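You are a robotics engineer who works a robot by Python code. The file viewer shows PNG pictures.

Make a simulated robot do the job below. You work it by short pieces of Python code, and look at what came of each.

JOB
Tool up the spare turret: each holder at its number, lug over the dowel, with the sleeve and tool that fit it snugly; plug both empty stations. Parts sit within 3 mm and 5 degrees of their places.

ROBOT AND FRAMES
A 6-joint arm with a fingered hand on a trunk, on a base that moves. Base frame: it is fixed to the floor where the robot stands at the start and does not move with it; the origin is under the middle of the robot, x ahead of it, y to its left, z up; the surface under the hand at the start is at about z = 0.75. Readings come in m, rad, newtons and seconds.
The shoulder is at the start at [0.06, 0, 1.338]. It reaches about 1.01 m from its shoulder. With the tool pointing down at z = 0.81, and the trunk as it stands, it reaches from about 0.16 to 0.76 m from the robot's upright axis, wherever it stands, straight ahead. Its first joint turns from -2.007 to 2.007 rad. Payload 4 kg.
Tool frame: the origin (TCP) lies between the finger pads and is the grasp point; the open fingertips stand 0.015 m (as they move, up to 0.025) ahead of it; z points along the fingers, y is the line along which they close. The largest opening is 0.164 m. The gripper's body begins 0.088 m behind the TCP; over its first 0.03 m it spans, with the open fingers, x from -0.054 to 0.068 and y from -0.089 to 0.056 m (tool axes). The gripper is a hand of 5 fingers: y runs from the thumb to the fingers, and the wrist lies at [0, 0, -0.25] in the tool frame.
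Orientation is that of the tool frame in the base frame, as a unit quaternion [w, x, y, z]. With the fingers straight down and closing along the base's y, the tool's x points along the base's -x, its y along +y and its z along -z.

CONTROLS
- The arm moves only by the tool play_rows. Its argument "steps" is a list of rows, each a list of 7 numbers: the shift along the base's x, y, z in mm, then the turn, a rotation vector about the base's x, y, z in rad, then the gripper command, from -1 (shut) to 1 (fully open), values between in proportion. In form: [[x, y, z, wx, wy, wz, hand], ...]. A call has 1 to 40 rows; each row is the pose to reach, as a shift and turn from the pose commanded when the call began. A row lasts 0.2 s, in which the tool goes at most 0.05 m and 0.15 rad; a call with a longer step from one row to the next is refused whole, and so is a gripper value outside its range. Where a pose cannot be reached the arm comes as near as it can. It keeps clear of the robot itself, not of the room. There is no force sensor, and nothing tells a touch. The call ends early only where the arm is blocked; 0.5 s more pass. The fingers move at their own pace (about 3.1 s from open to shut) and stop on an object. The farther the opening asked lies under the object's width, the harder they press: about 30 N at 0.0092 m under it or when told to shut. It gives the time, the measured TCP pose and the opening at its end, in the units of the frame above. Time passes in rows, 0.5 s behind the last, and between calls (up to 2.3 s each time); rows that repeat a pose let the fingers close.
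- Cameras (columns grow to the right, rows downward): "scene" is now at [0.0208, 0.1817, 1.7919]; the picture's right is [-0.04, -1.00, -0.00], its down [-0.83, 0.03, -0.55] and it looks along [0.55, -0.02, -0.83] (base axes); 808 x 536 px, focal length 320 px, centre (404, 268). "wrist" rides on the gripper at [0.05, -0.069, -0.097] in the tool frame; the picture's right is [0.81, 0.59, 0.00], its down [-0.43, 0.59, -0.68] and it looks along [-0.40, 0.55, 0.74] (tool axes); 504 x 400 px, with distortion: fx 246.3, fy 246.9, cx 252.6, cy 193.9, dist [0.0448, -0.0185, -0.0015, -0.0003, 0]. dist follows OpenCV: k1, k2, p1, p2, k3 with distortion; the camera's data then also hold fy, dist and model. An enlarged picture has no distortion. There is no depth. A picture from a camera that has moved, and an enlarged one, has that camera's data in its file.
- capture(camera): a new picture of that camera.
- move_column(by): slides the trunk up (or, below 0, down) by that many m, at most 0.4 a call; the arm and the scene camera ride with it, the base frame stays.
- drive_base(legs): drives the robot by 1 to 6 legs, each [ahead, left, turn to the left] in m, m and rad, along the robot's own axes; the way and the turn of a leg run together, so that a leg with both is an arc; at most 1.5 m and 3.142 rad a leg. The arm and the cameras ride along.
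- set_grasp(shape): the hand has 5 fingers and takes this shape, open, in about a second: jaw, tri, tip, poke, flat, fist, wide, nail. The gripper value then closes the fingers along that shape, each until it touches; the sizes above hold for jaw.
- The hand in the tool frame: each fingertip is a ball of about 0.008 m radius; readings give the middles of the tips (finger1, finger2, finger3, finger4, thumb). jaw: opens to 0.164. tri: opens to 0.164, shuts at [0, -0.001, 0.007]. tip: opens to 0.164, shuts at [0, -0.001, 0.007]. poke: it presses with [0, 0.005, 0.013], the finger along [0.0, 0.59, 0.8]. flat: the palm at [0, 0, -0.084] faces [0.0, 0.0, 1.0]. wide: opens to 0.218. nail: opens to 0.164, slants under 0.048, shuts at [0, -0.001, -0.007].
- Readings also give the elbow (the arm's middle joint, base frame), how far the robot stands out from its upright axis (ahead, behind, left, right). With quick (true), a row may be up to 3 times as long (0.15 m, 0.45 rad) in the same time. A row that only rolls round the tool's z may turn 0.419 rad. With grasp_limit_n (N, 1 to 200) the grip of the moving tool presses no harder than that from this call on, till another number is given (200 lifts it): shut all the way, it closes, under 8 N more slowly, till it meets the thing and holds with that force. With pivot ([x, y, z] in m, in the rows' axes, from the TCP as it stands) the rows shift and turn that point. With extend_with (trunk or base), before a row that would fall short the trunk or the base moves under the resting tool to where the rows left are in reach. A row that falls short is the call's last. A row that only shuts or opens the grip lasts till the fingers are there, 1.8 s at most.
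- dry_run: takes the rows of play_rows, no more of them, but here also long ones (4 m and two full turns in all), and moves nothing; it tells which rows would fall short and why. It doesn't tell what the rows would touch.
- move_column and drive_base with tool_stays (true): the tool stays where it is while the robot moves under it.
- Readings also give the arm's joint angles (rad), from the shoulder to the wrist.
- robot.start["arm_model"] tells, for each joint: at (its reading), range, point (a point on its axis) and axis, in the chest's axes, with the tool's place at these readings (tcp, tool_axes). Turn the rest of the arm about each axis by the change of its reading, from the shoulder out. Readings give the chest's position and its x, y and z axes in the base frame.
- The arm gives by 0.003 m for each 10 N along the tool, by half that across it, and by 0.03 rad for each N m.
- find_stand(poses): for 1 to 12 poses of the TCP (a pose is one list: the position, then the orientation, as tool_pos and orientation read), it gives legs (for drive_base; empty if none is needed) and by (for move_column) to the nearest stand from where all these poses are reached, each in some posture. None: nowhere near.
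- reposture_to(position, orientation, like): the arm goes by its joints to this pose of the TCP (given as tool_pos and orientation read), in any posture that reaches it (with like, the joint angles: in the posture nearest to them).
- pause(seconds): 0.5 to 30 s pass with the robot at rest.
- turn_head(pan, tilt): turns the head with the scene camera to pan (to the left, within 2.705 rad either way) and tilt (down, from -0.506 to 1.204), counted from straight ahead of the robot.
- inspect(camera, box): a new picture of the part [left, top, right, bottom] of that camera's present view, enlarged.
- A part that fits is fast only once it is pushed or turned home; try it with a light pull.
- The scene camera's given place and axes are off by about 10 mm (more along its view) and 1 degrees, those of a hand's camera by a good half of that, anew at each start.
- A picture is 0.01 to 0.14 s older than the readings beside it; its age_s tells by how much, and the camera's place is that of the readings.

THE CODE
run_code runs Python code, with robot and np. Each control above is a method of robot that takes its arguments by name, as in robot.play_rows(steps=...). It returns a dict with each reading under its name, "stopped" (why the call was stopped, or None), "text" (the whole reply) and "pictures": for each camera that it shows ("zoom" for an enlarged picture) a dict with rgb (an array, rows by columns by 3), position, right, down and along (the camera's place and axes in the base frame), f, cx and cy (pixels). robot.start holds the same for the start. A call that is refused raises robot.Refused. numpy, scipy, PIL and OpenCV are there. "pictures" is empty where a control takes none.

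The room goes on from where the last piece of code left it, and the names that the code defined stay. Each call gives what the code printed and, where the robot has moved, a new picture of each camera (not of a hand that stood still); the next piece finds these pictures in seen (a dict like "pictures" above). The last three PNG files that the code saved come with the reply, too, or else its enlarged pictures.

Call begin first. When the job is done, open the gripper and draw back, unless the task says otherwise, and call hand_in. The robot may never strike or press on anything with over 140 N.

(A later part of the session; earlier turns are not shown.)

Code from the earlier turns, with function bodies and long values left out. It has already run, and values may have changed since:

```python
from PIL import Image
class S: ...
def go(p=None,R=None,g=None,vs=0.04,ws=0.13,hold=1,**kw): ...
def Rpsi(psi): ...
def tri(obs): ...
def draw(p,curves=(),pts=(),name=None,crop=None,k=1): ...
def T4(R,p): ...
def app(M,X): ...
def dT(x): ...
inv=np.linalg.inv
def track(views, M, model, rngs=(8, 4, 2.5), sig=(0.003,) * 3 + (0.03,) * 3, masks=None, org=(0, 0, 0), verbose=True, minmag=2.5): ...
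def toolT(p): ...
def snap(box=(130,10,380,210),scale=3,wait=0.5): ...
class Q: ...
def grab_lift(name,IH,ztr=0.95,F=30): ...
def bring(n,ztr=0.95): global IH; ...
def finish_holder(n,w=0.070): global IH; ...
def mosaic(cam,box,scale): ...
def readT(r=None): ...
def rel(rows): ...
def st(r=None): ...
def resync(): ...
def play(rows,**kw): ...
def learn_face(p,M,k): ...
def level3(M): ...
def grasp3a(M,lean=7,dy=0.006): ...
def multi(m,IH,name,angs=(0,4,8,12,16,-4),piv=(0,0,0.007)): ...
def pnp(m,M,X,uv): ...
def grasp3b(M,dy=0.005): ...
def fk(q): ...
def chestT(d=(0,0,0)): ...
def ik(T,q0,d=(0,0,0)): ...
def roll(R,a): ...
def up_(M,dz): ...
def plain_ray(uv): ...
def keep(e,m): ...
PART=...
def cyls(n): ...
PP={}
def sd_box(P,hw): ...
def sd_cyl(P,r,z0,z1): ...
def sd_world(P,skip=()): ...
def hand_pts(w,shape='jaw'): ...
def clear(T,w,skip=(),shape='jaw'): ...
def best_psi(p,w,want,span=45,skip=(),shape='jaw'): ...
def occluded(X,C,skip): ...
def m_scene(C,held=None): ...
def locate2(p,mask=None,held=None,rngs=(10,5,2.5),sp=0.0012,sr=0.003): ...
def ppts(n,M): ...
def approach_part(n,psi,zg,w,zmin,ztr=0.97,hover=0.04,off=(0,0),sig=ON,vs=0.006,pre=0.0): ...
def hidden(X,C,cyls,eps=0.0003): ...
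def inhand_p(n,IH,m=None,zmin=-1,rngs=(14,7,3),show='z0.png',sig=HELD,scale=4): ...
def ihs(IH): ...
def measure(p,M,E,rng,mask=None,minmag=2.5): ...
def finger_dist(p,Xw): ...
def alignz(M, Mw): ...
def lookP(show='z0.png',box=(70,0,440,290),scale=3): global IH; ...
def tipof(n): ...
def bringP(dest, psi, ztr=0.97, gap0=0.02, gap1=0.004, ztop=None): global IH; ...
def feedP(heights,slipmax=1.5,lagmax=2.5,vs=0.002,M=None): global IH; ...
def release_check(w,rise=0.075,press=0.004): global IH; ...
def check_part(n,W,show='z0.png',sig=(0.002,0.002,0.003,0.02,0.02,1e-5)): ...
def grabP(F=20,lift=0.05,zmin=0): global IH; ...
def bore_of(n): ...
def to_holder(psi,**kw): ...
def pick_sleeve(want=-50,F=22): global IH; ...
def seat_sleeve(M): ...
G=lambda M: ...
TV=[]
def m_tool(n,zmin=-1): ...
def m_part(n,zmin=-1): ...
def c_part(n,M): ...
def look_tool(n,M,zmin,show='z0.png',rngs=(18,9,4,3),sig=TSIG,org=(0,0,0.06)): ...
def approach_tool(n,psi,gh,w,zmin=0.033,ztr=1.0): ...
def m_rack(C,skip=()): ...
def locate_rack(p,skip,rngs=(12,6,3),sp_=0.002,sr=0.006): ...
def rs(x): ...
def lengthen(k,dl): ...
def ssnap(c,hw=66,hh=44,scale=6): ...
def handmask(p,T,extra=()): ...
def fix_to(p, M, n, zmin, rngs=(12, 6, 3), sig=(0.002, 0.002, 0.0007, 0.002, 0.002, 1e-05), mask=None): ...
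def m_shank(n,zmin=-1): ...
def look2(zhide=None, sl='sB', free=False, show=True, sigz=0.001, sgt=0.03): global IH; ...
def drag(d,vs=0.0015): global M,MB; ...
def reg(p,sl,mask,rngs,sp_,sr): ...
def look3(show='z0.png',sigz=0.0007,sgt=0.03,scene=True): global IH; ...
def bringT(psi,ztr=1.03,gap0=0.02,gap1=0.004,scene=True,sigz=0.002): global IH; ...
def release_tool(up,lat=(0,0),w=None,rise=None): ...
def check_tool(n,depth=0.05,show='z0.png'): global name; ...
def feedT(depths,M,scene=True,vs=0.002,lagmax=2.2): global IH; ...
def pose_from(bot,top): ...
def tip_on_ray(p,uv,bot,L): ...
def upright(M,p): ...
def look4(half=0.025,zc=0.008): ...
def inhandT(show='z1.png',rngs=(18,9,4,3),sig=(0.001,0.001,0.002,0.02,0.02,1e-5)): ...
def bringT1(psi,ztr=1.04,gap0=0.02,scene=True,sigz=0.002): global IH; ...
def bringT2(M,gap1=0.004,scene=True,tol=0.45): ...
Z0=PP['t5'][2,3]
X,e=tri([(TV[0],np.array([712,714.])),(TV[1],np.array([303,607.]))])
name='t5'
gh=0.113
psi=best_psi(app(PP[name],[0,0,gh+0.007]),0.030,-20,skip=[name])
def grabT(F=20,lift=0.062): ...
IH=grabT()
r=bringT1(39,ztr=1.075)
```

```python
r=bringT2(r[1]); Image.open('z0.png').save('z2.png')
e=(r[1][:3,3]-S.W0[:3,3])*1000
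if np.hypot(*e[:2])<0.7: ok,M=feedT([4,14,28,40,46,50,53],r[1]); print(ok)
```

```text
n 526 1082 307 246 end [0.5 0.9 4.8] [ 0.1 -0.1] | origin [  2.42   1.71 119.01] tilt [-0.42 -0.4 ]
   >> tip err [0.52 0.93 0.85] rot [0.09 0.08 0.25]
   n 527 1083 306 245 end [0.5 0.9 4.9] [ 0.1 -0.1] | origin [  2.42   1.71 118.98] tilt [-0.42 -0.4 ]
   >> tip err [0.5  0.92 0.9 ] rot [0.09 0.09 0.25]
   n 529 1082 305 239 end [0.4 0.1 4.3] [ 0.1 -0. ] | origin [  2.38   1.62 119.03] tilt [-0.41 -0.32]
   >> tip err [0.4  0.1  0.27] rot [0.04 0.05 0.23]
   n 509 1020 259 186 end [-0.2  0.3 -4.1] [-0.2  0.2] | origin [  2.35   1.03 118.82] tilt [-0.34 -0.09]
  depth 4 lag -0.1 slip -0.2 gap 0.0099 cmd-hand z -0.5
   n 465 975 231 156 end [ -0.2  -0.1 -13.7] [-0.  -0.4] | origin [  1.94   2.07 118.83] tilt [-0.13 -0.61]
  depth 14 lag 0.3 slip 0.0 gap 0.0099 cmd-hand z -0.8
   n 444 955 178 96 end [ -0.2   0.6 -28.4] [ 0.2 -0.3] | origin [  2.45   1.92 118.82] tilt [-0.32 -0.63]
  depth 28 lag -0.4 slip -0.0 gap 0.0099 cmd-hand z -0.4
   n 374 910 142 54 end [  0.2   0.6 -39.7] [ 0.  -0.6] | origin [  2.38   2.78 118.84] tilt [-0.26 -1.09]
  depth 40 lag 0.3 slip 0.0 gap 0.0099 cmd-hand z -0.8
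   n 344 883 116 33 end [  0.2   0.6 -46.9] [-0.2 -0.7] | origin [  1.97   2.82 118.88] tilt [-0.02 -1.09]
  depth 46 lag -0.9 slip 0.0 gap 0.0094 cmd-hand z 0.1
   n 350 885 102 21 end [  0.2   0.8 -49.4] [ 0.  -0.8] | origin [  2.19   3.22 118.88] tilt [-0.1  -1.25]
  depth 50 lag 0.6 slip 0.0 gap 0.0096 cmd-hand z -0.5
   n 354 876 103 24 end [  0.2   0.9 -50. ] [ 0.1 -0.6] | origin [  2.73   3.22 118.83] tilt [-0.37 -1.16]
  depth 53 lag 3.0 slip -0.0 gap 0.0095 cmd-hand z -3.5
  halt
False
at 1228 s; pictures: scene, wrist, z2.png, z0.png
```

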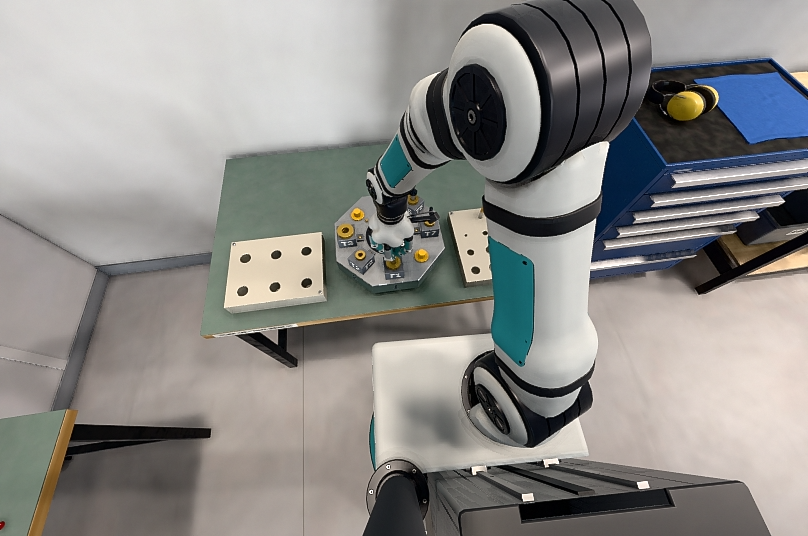

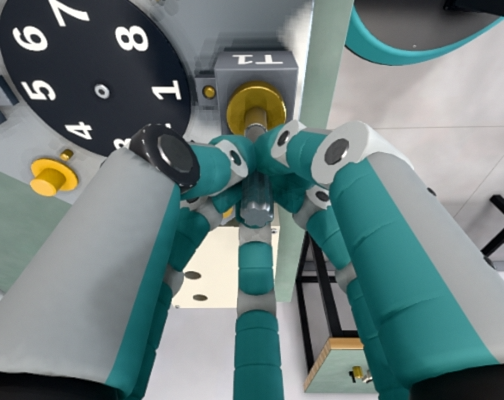

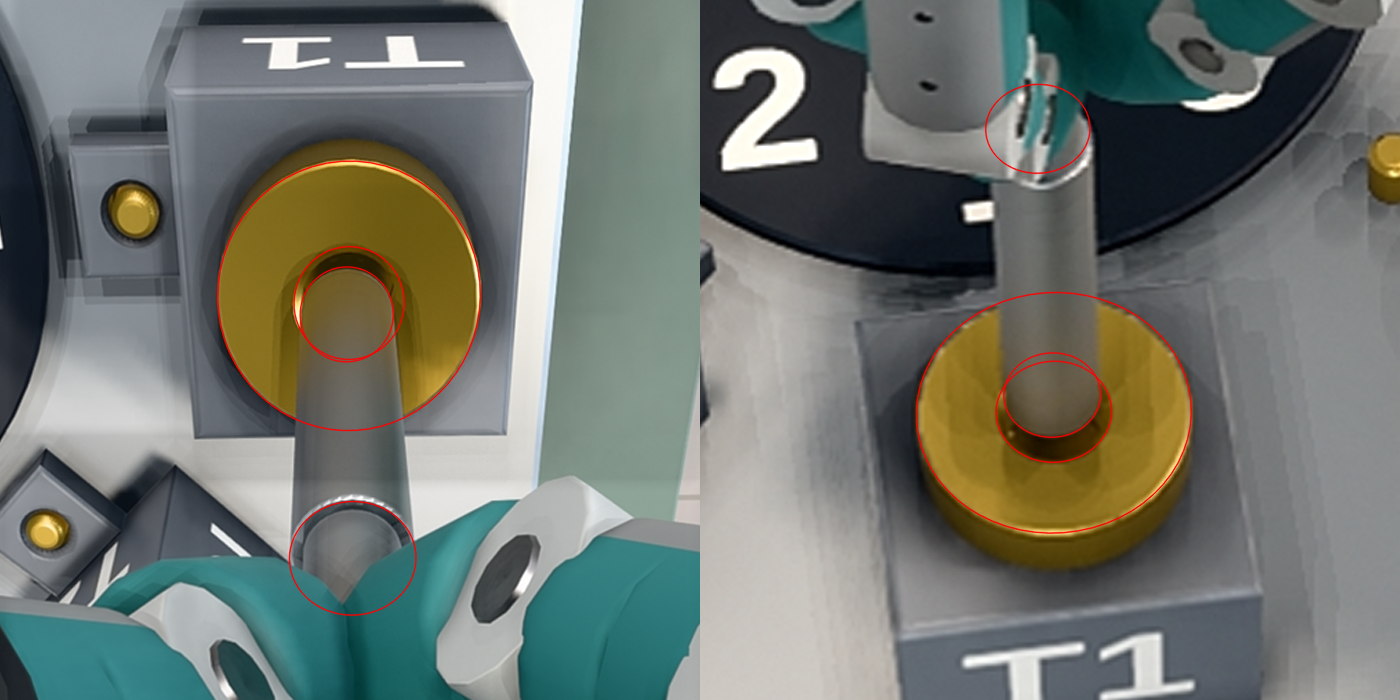

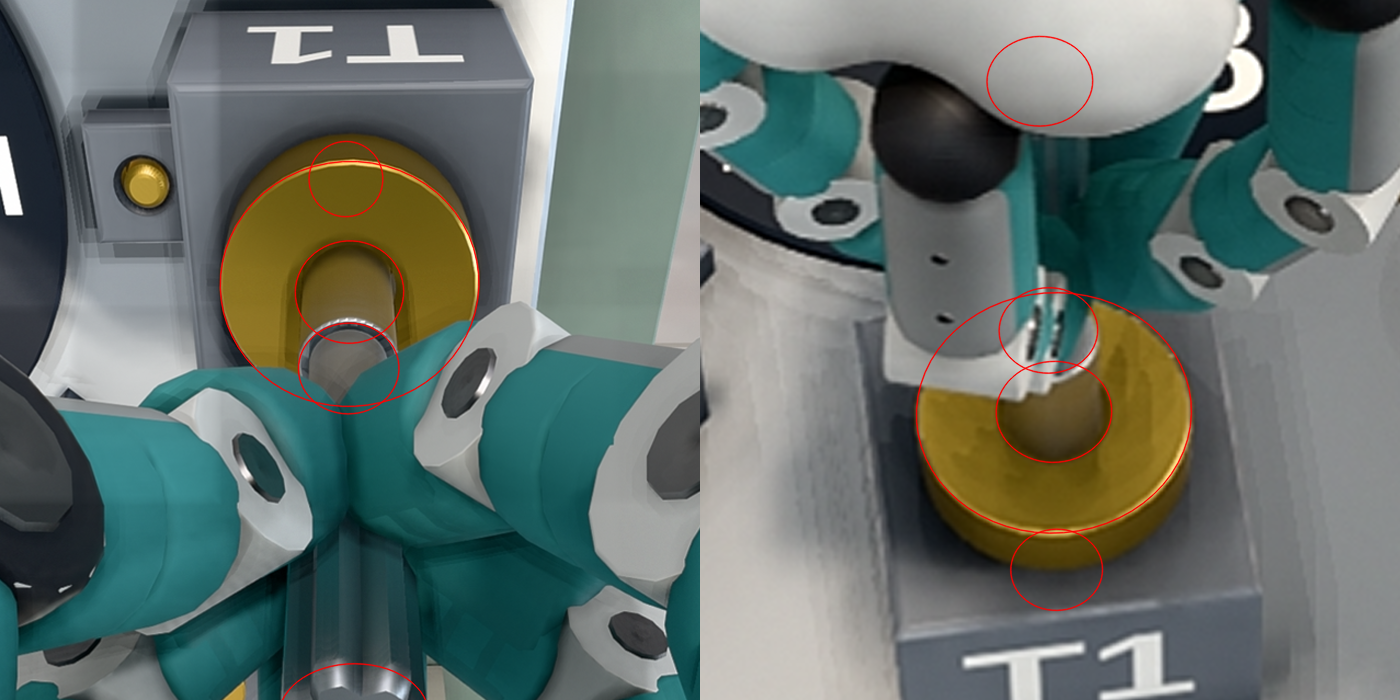

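```python
M=release_tool(0.003); Image.open('z0.png').save('z2.png')
X,e=tri([(TV[0],np.array([724,606.])),(TV[1],np.array([514,620.]))]); print('step',X,e)
go(np.r_[S.p[:2],1.03],vs=0.015)
name='t4'; gh=0.090; psi=best_psi(app(PP[name],[0,0,gh+0.007]),0.036,-20,skip=[name])
IH=approach_tool(name,psi,gh,0.036,zmin=0.041,ztr=1.03); print(ihs(IH))
```

```text
t5 end [  0.1   0.2 -51. ] tilt [ 0.1 -0.1] n 343
step [ 0.6689 -0.3359  0.8556] [2.27921258356162, 2.2496211893265783]
  psi -2 clearance 15.1 mm to t3
  clear (np.float64(0.015103039855361652), 't3')
  fit n 115 inl 109 med 0.14 d [ 1.35 -1.03  0.15] [-0.15 -0.02  0.  ] sd [0.12 0.16 0.45] [0.29 0.25 0.  ]
  hover err (array([ 0.21,  0.52, 55.42]), array([0.12, 0.04, 0.1 ]))
  fit n 44 inl 39 med 0.32 d [ 0.34 -0.53 -0.08] [ 0. -0. -0.] sd [0.18 0.26 0.46] [0.34 0.33 0.  ]
  err [ 0.57 -0.17 -0.56] [ 0.6701 -0.3373  0.7536]
origin [ 0.47 -0.34 96.44] tilt [0.06 0.3 ]
at 1246 s; pictures: scene, wrist, z2.png, z1.png, z0.png
```

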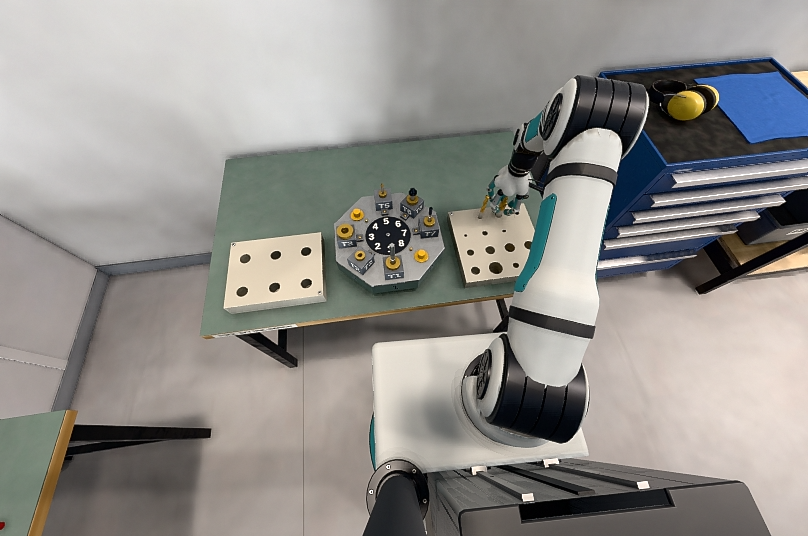

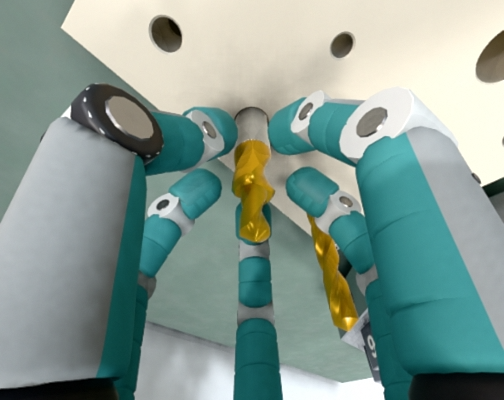

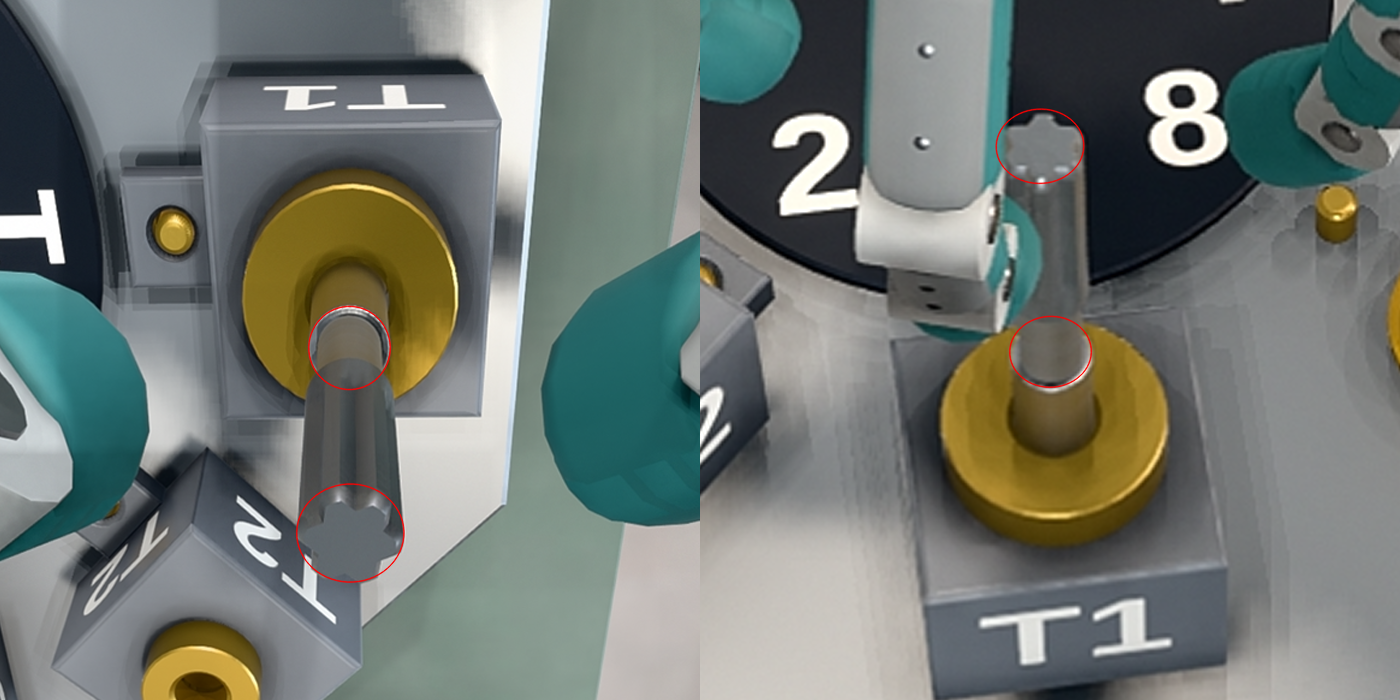

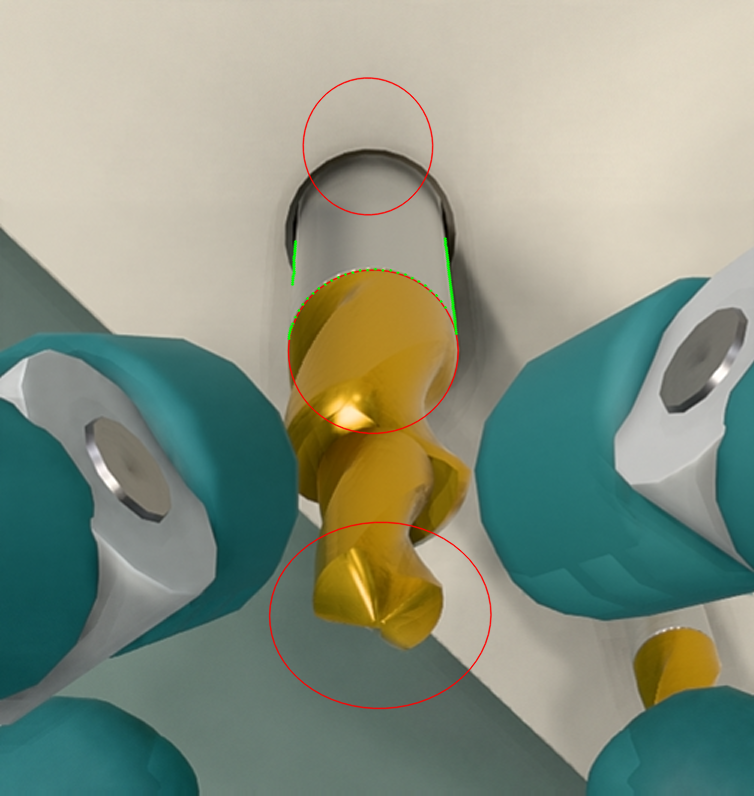

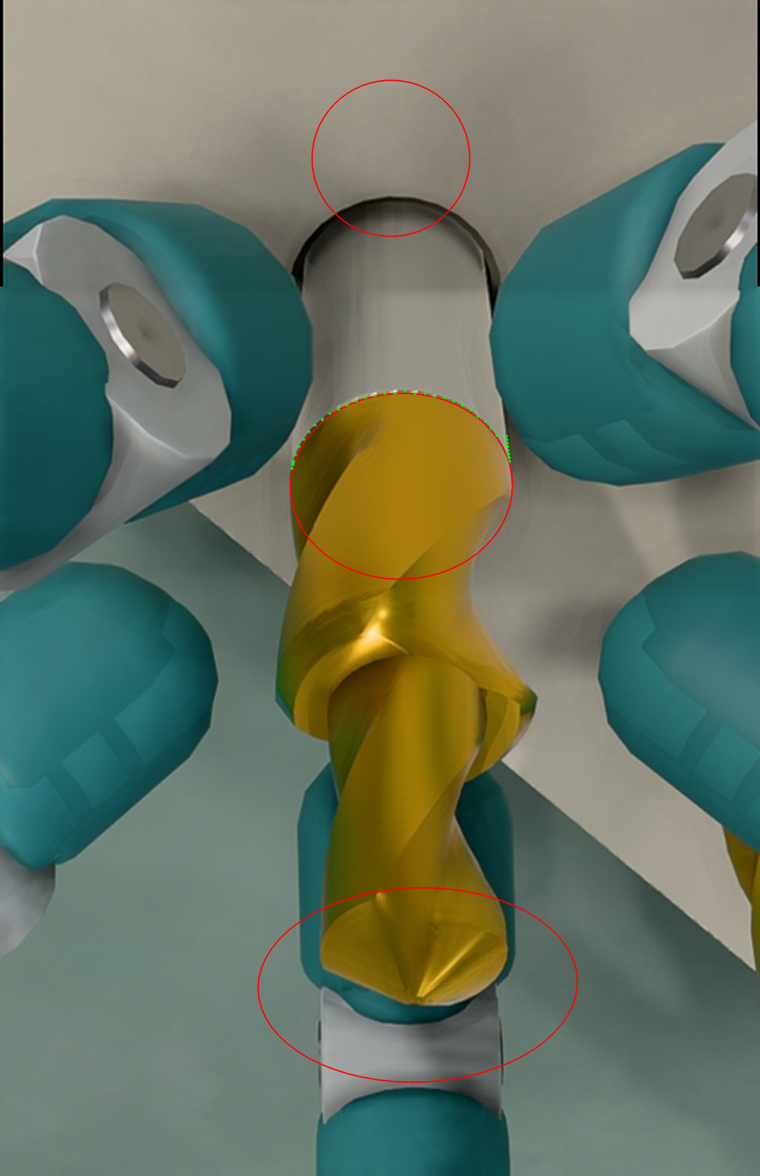

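```python
IH=grabT()
```

```text
gap 0.0153 [[14.0, -4.2, 5.4], [8.8, 11.9, 5.3], [-8.9, 12.5, 6.0], [-14.2, -4.2, 6.1], [0.6, -14.3, 5.8]]
  gap 0.0147 [[14.1, -3.8, 7.3], [8.8, 11.9, 5.3], [-8.9, 12.5, 6.0], [-13.5, -3.6, 7.2], [0.2, -14.7, 5.6]]
  gap 0.0147
  fit n 161 inl 160 med 0.03 d [ 0.34  0.78 -2.13] [ 0.55 -0.14 -0.  ] sd [0.42 0.5  0.81] [0.42 0.34 0.  ]
   origin [-0.03  1.28 95.57] tilt [ 0.18 -0.26]
at 1255 s; pictures: scene, wrist, z1.png
```

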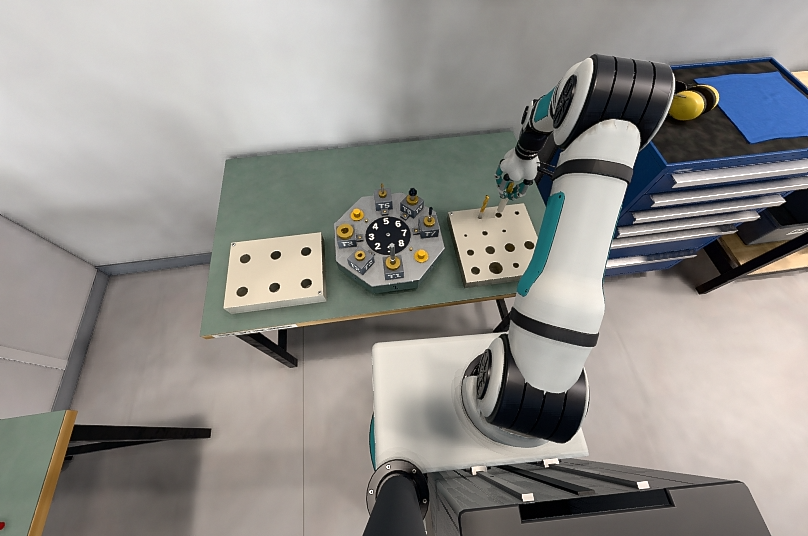

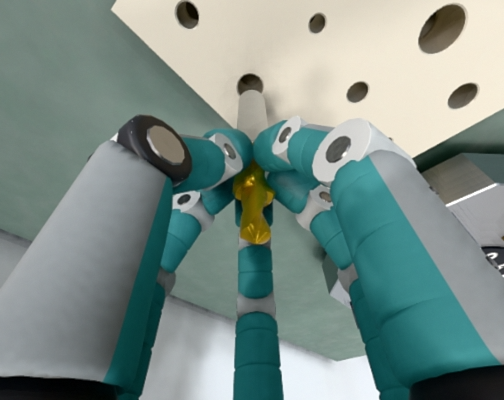

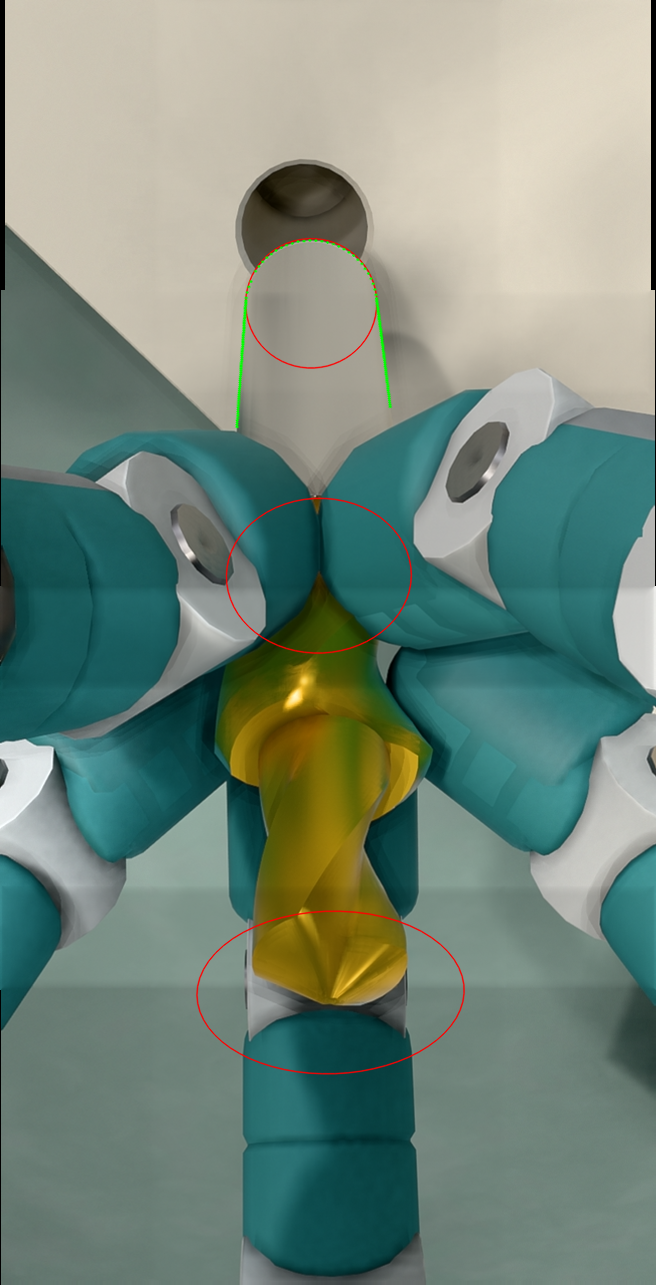

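```python
r=bringT1(-141,ztr=1.075)
```

```text
clear when seated (np.float64(0.02851016686875401), 'sD')
   n 459 1631 158 206 end [ 0.8 -0.6 19.9] [-0.3  0.5] | origin [-0.61  2.55 97.46] tilt [ 0.36 -0.95]
0.0148 [[13.9, -4.7, 7.2], [9.3, 10.9, 5.4], [-8.5, 10.4, 6.0], [-14.0, -4.7, 7.7], [0.2, -14.7, 5.6]]
at 1266 s; pictures: scene, wrist, z0.png
```

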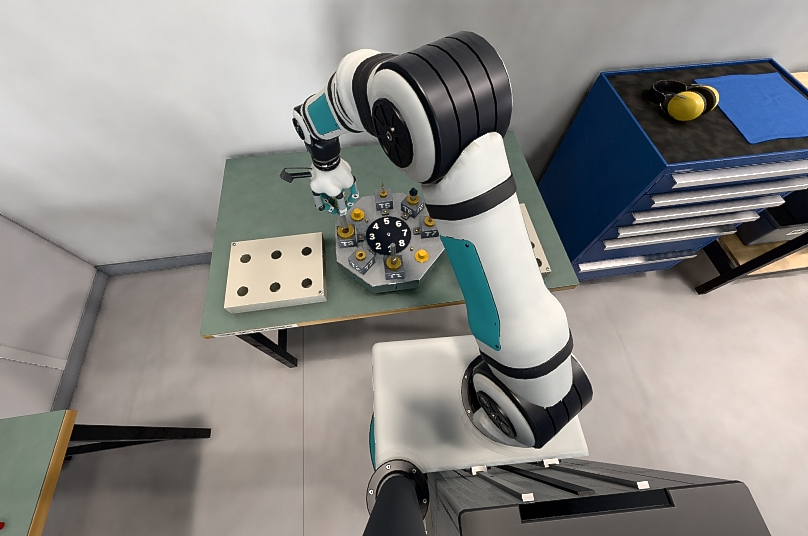

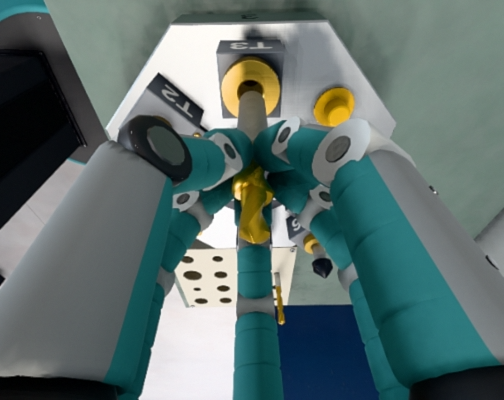

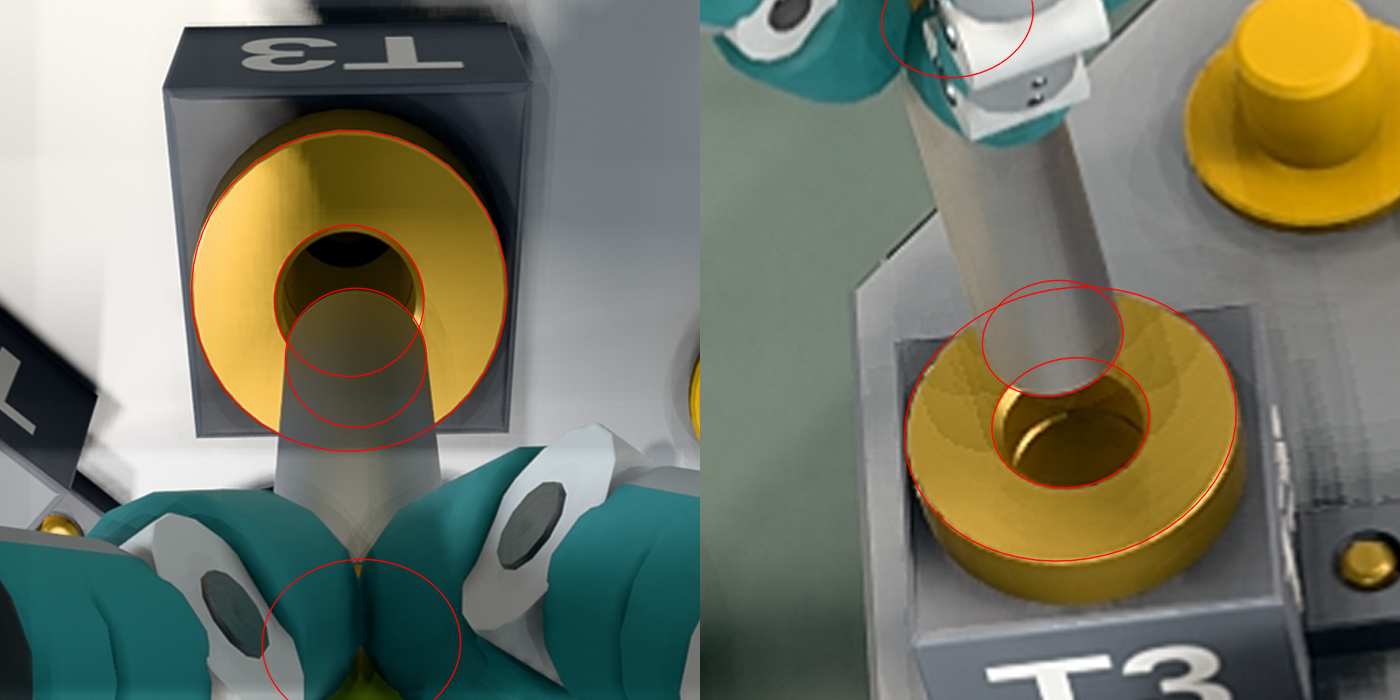

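```python
r=bringT2(r[1]); Image.open('z0.png').save('z2.png')
e=(r[1][:3,3]-S.W0[:3,3])*1000
if np.hypot(*e[:2])<0.7: ok,M=feedT([4,14,28,40,46,50,53],r[1]); print(ok)
```

```text
n 439 1609 156 197 end [-0.1 -0.3  5.3] [0.2 0. ] | origin [-0.58  2.56 97.36] tilt [ 0.4  -1.09]
   >> tip err [-0.14 -0.29  1.35] rot [-0.04  0.16 -0.15]
   n 431 1551 96 143 end [ 0.1 -0.2 -4.6] [ 0.3 -0.1] | origin [-0.59  2.35 97.37] tilt [ 0.47 -0.87]
  depth 4 lag -0.6 slip 0.0 gap 0.0149 cmd-hand z -1.4
   n 389 1524 64 111 end [ -0.1   0.2 -14.2] [ 0.3 -0.1] | origin [-0.64  2.38 97.37] tilt [ 0.46 -0.86]
  depth 14 lag -0.2 slip -0.0 gap 0.0149 cmd-hand z -1.3
   n 270 1489 19 29 end [  0.3   6.  -27.9] [-0.1 -2.5] | origin [ 3.55 -1.68 97.4 ] tilt [-1.36  0.77]
  depth 28 lag 0.1 slip 0.0 gap 0.0149 cmd-hand z -1.3
   n 219 1474 0 4 end [  0.9   5.  -39.7] [-0.  -2.4] | origin [ 2.97 -0.67 97.42] tilt [-1.36  0.77]
  depth 40 lag 0.3 slip 0.0 gap 0.0149 cmd-hand z -1.7
   n 238 1456 0 3 end [  0.7   5.  -46.3] [-0.1 -2.3] | origin [ 2.91 -0.55 97.43] tilt [-1.36  0.77]
  depth 46 lag -0.3 slip 0.0 gap 0.0147 cmd-hand z -1.3
   n 189 1451 1 0 end [  0.7   4.8 -49.3] [-0.1 -2.3] | origin [ 2.73 -0.2  97.41] tilt [-1.36  0.77]
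  depth 50 lag 0.7 slip -0.0 gap 0.0147 cmd-hand z -2.0
   n 185 1443 1 0 end [  0.9   4.6 -49.6] [-0.2 -2.3] | origin [ 2.62  0.   97.41] tilt [-1.36  0.77]
  depth 53 lag 3.4 slip -0.0 gap 0.0147 cmd-hand z -5.4
  halt
False
at 1279 s; pictures: scene, wrist, z2.png, z0.png
```

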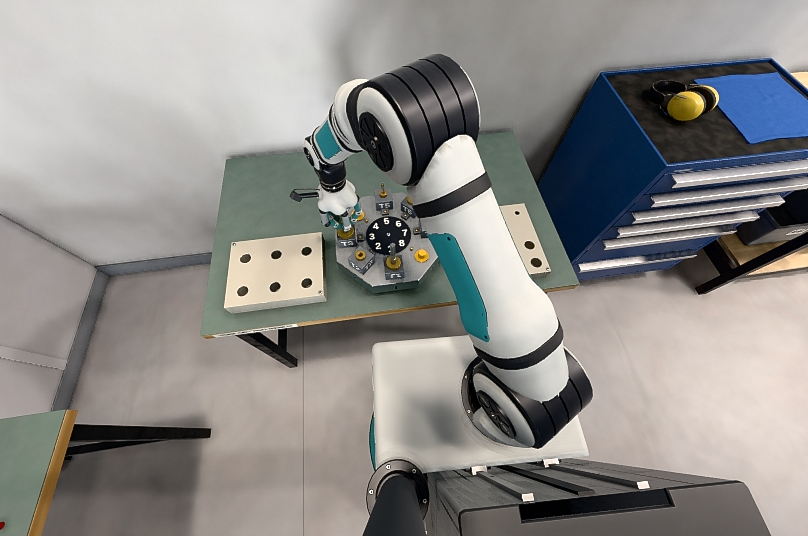

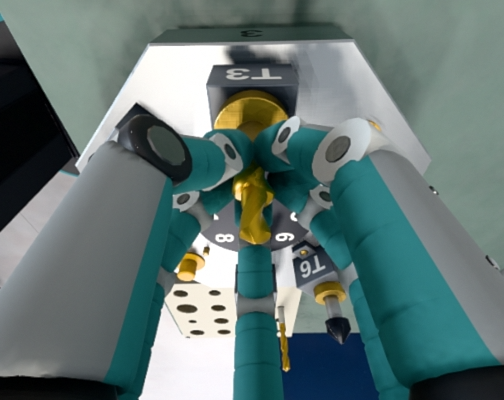

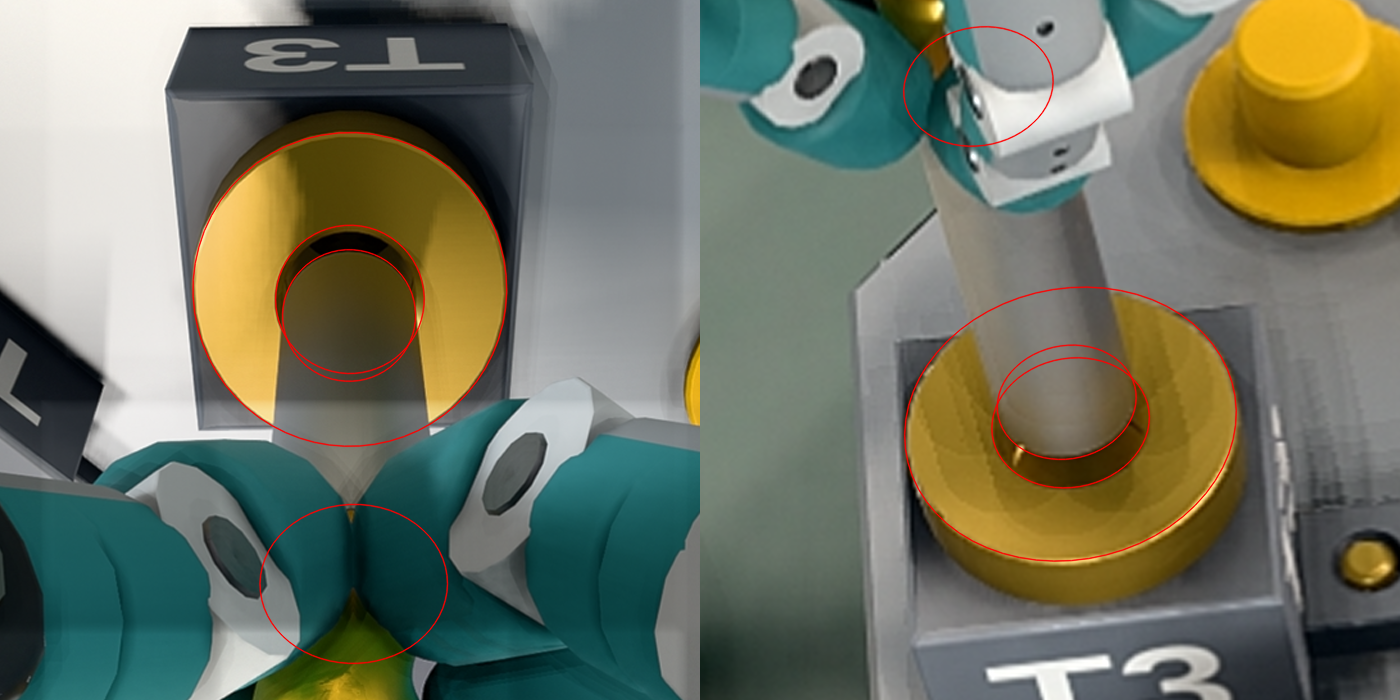

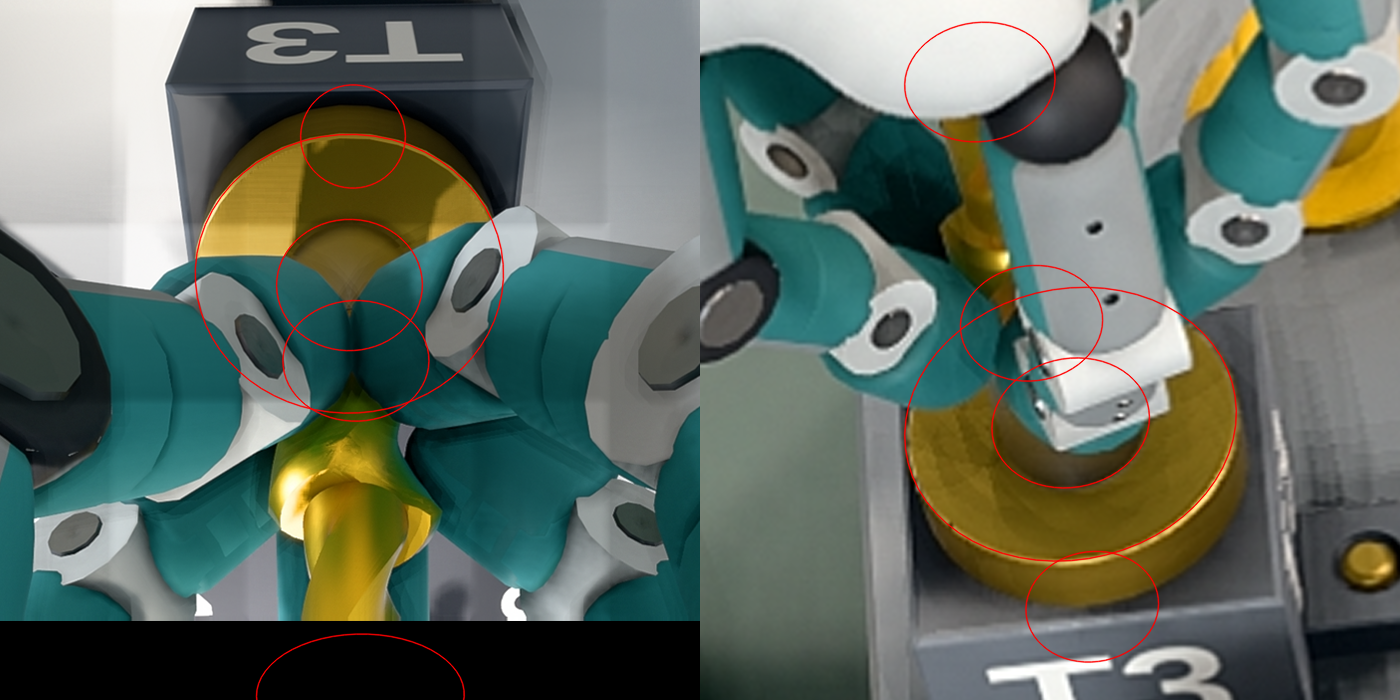

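```python
M=release_tool(0.0035); Image.open('z0.png').save('z2.png')
go(np.r_[S.p[:2],1.03],vs=0.015)
name='t3'; gh=0.098; psi=-60
IH=approach_tool(name,psi,gh,0.028,zmin=0.041,ztr=1.03); print(ihs(IH))
```

```text
t4 end [ -0.2  -0.  -49.1] tilt [-0.1 -0.1] n 153
  clear (np.float64(0.05199999999999994), 'rack')
  fit n 100 inl 81 med 0.21 d [ 1.59 -1.22  0.02] [-0.04  0.03  0.  ] sd [0.22 0.07 0.49] [0.25 0.34 0.  ]
  hover err (array([ 0.89,  0.61, 64.04]), array([ 0.06, -0.07, -0.1 ]))
  fit n 60 inl 58 med 0.15 d [-0.28  0.46  0.09] [-0.02  0.04 -0.  ] sd [0.29 0.07 0.47] [0.27 0.34 0.  ]
  err [-1.25 -0.12  0.35] [ 0.6666 -0.2731  0.7536]
  fit n 69 inl 66 med 0.11 d [-0.02 -0.97  0.05] [ 0.    0.02 -0.  ] sd [0.29 0.06 0.46] [0.26 0.34 0.  ]
  err [-0.17  0.16  0.1 ] [ 0.6666 -0.2741  0.7537]
origin [ -0.2   -0.21 105.1 ] tilt [-0.01  0.16]
at 1299 s; pictures: scene, wrist, z2.png, z1.png, z0.png
```

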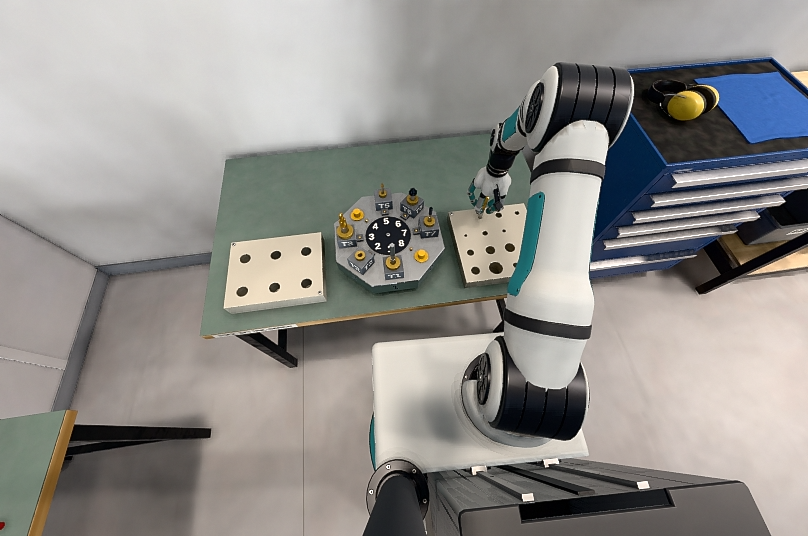

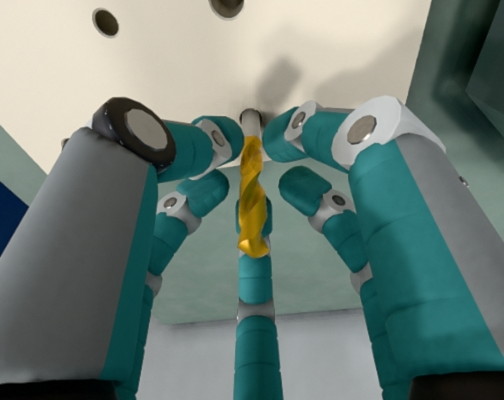

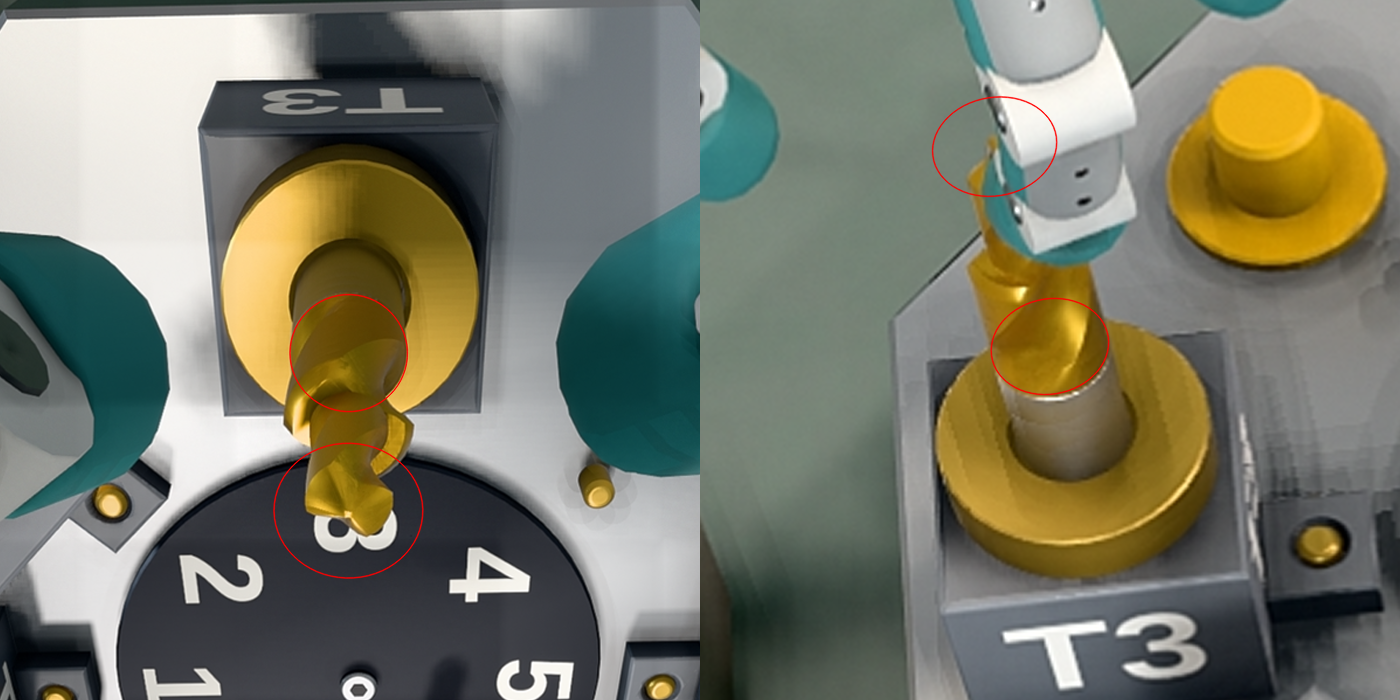

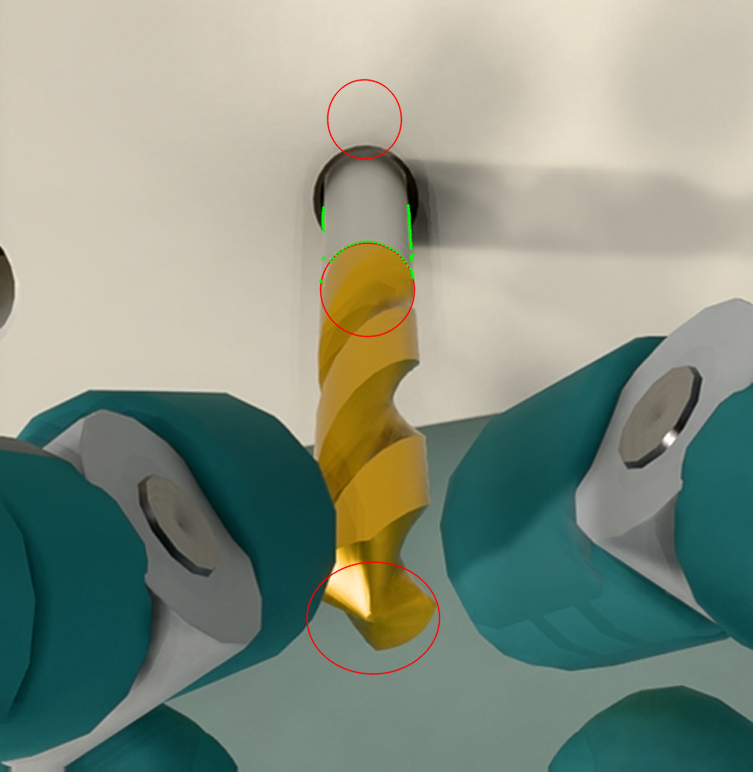

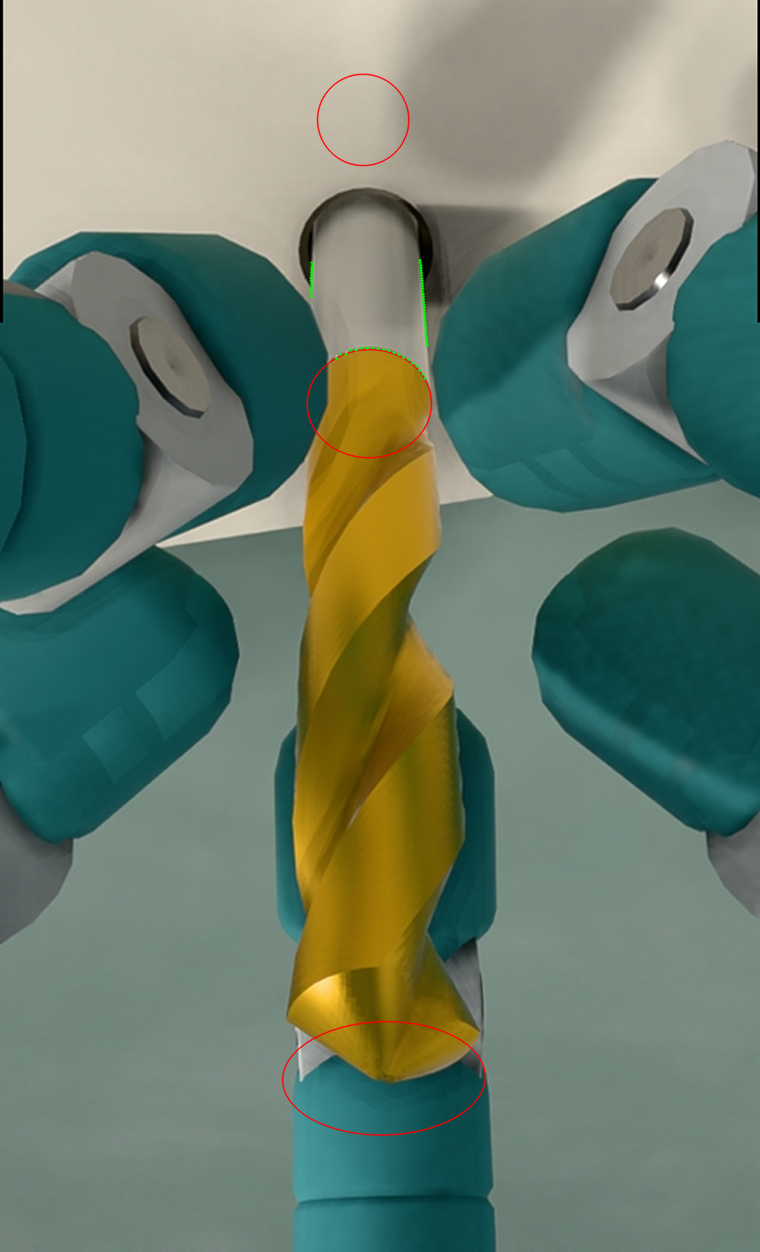

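```python
IH=grabT(F=18)
for ps in range(-160,-90,10): print(ps,clear(T4(Rpsi(ps),PP['sB'][:3,3]+[0,0,0.012-0.052+0.103]),0.03,skip=[name,'sB']))
```

```text
gap 0.0056 [[9.8, -3.9, 6.1], [7.3, 10.3, 6.1], [-5.7, 10.3, 7.7], [-10.3, -2.4, 6.7], [-0.4, -10.0, 5.8]]
  gap 0.0048 [[9.6, -3.0, 6.2], [7.0, 10.2, 5.9], [-6.9, 10.7, 7.4], [-10.3, -2.4, 6.7], [-0.2, -8.8, 6.0]]
  gap 0.0052
  fit n 238 inl 237 med 0.15 d [ 0.35  2.06 -3.52] [-0.08  1.34 -0.  ] sd [0.62 0.1  1.05] [0.08 0.5  0.  ]
   origin [  2.4   -0.89 105.6 ] tilt [-0.61  1.36]
-160 (np.float64(0.021944180122460664), 't5')
-150 (np.float64(0.024879923758806394), 't5')
-140 (np.float64(0.030888355280812605), 't5')
-130 (np.float64(0.034642903301421085), 't4')
-120 (np.float64(0.02751595060112066), 't4')
-110 (np.float64(0.022710977856114336), 't4')
-100 (np.float64(0.02113607339860926), 't4')
at 1308 s; pictures: scene, wrist, z1.png
```

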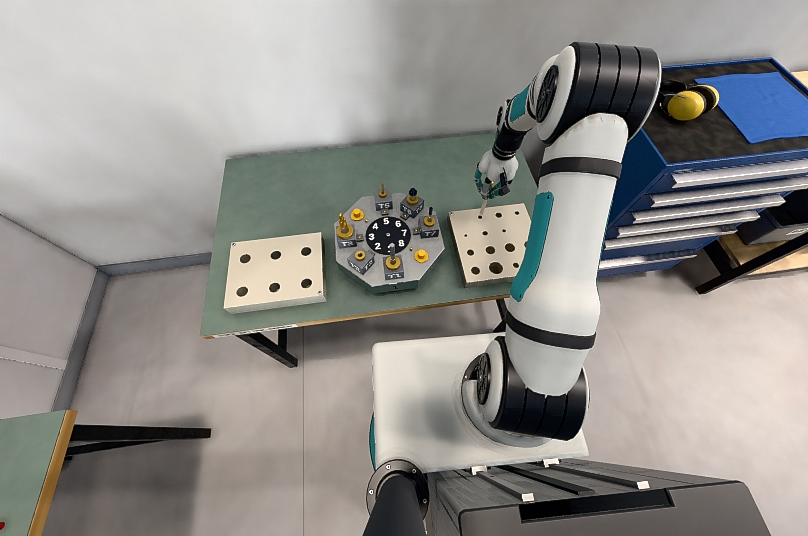

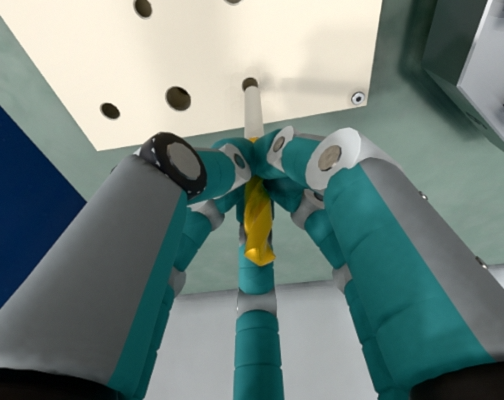

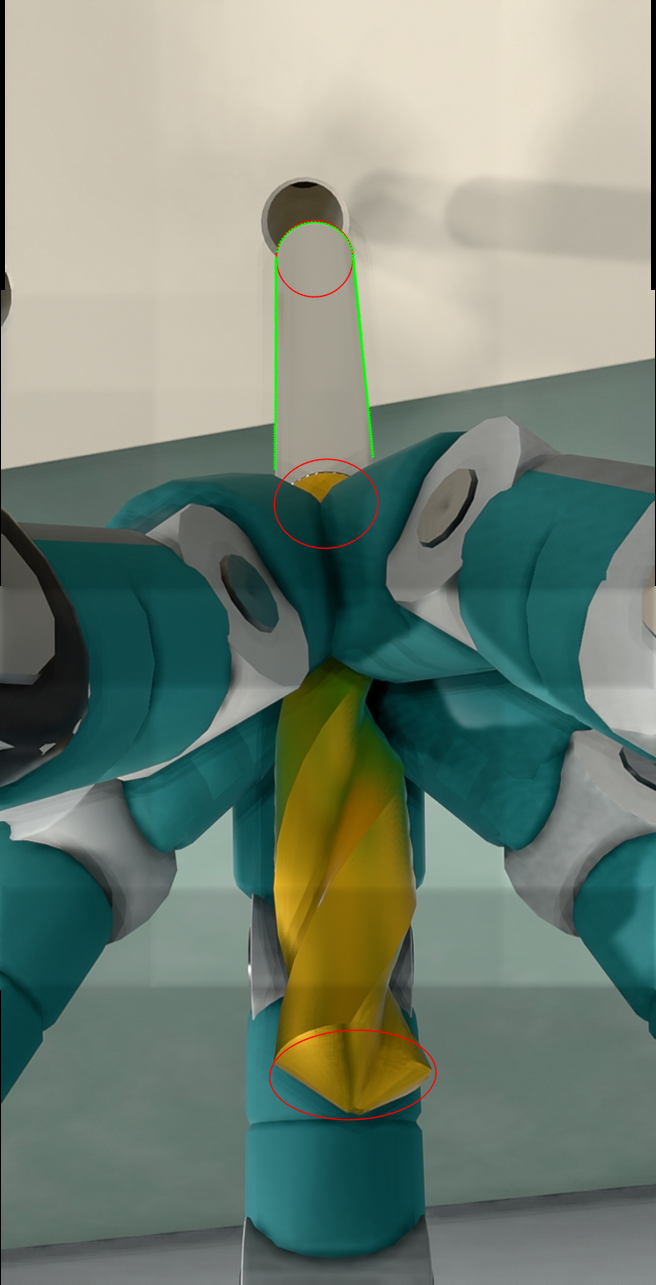

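```python
IH=inhandT(rngs=(16,8,4,3),sig=(0.001,0.001,0.002,0.015,0.015,1e-5))
r=bringT1(-134,ztr=1.09)
```

```text
fit n 243 inl 239 med 0.14 d [ 1.4  -0.07  1.32] [ 0.06  1.12 -0.  ] sd [0.42 0.1  0.62] [0.08 0.17 0.  ]
   origin [  2.68  -1.3  104.26] tilt [-1.22  2.31] 0.0052 [[9.6, -3.0, 6.2], [7.0, 10.2, 5.9], [-6.9, 10.7, 7.4], [-10.3, -2.4, 6.7], [-0.2, -8.8, 6.0]]
  clear when seated (np.float64(0.03632698705168584), 't5')
   n 676 1587 229 173 end [ 0.5  1.3 19.6] [-0.5 -0.3] | origin [  3.46  -0.44 105.08] tilt [-1.91  2.18]
0.0044 [[9.6, -3.0, 6.2], [7.0, 10.2, 5.9], [-6.9, 10.7, 7.4], [-10.2, -2.5, 7.4], [-0.2, -8.8, 6.0]]
at 1318 s; pictures: scene, wrist, z1.png, z0.png
```

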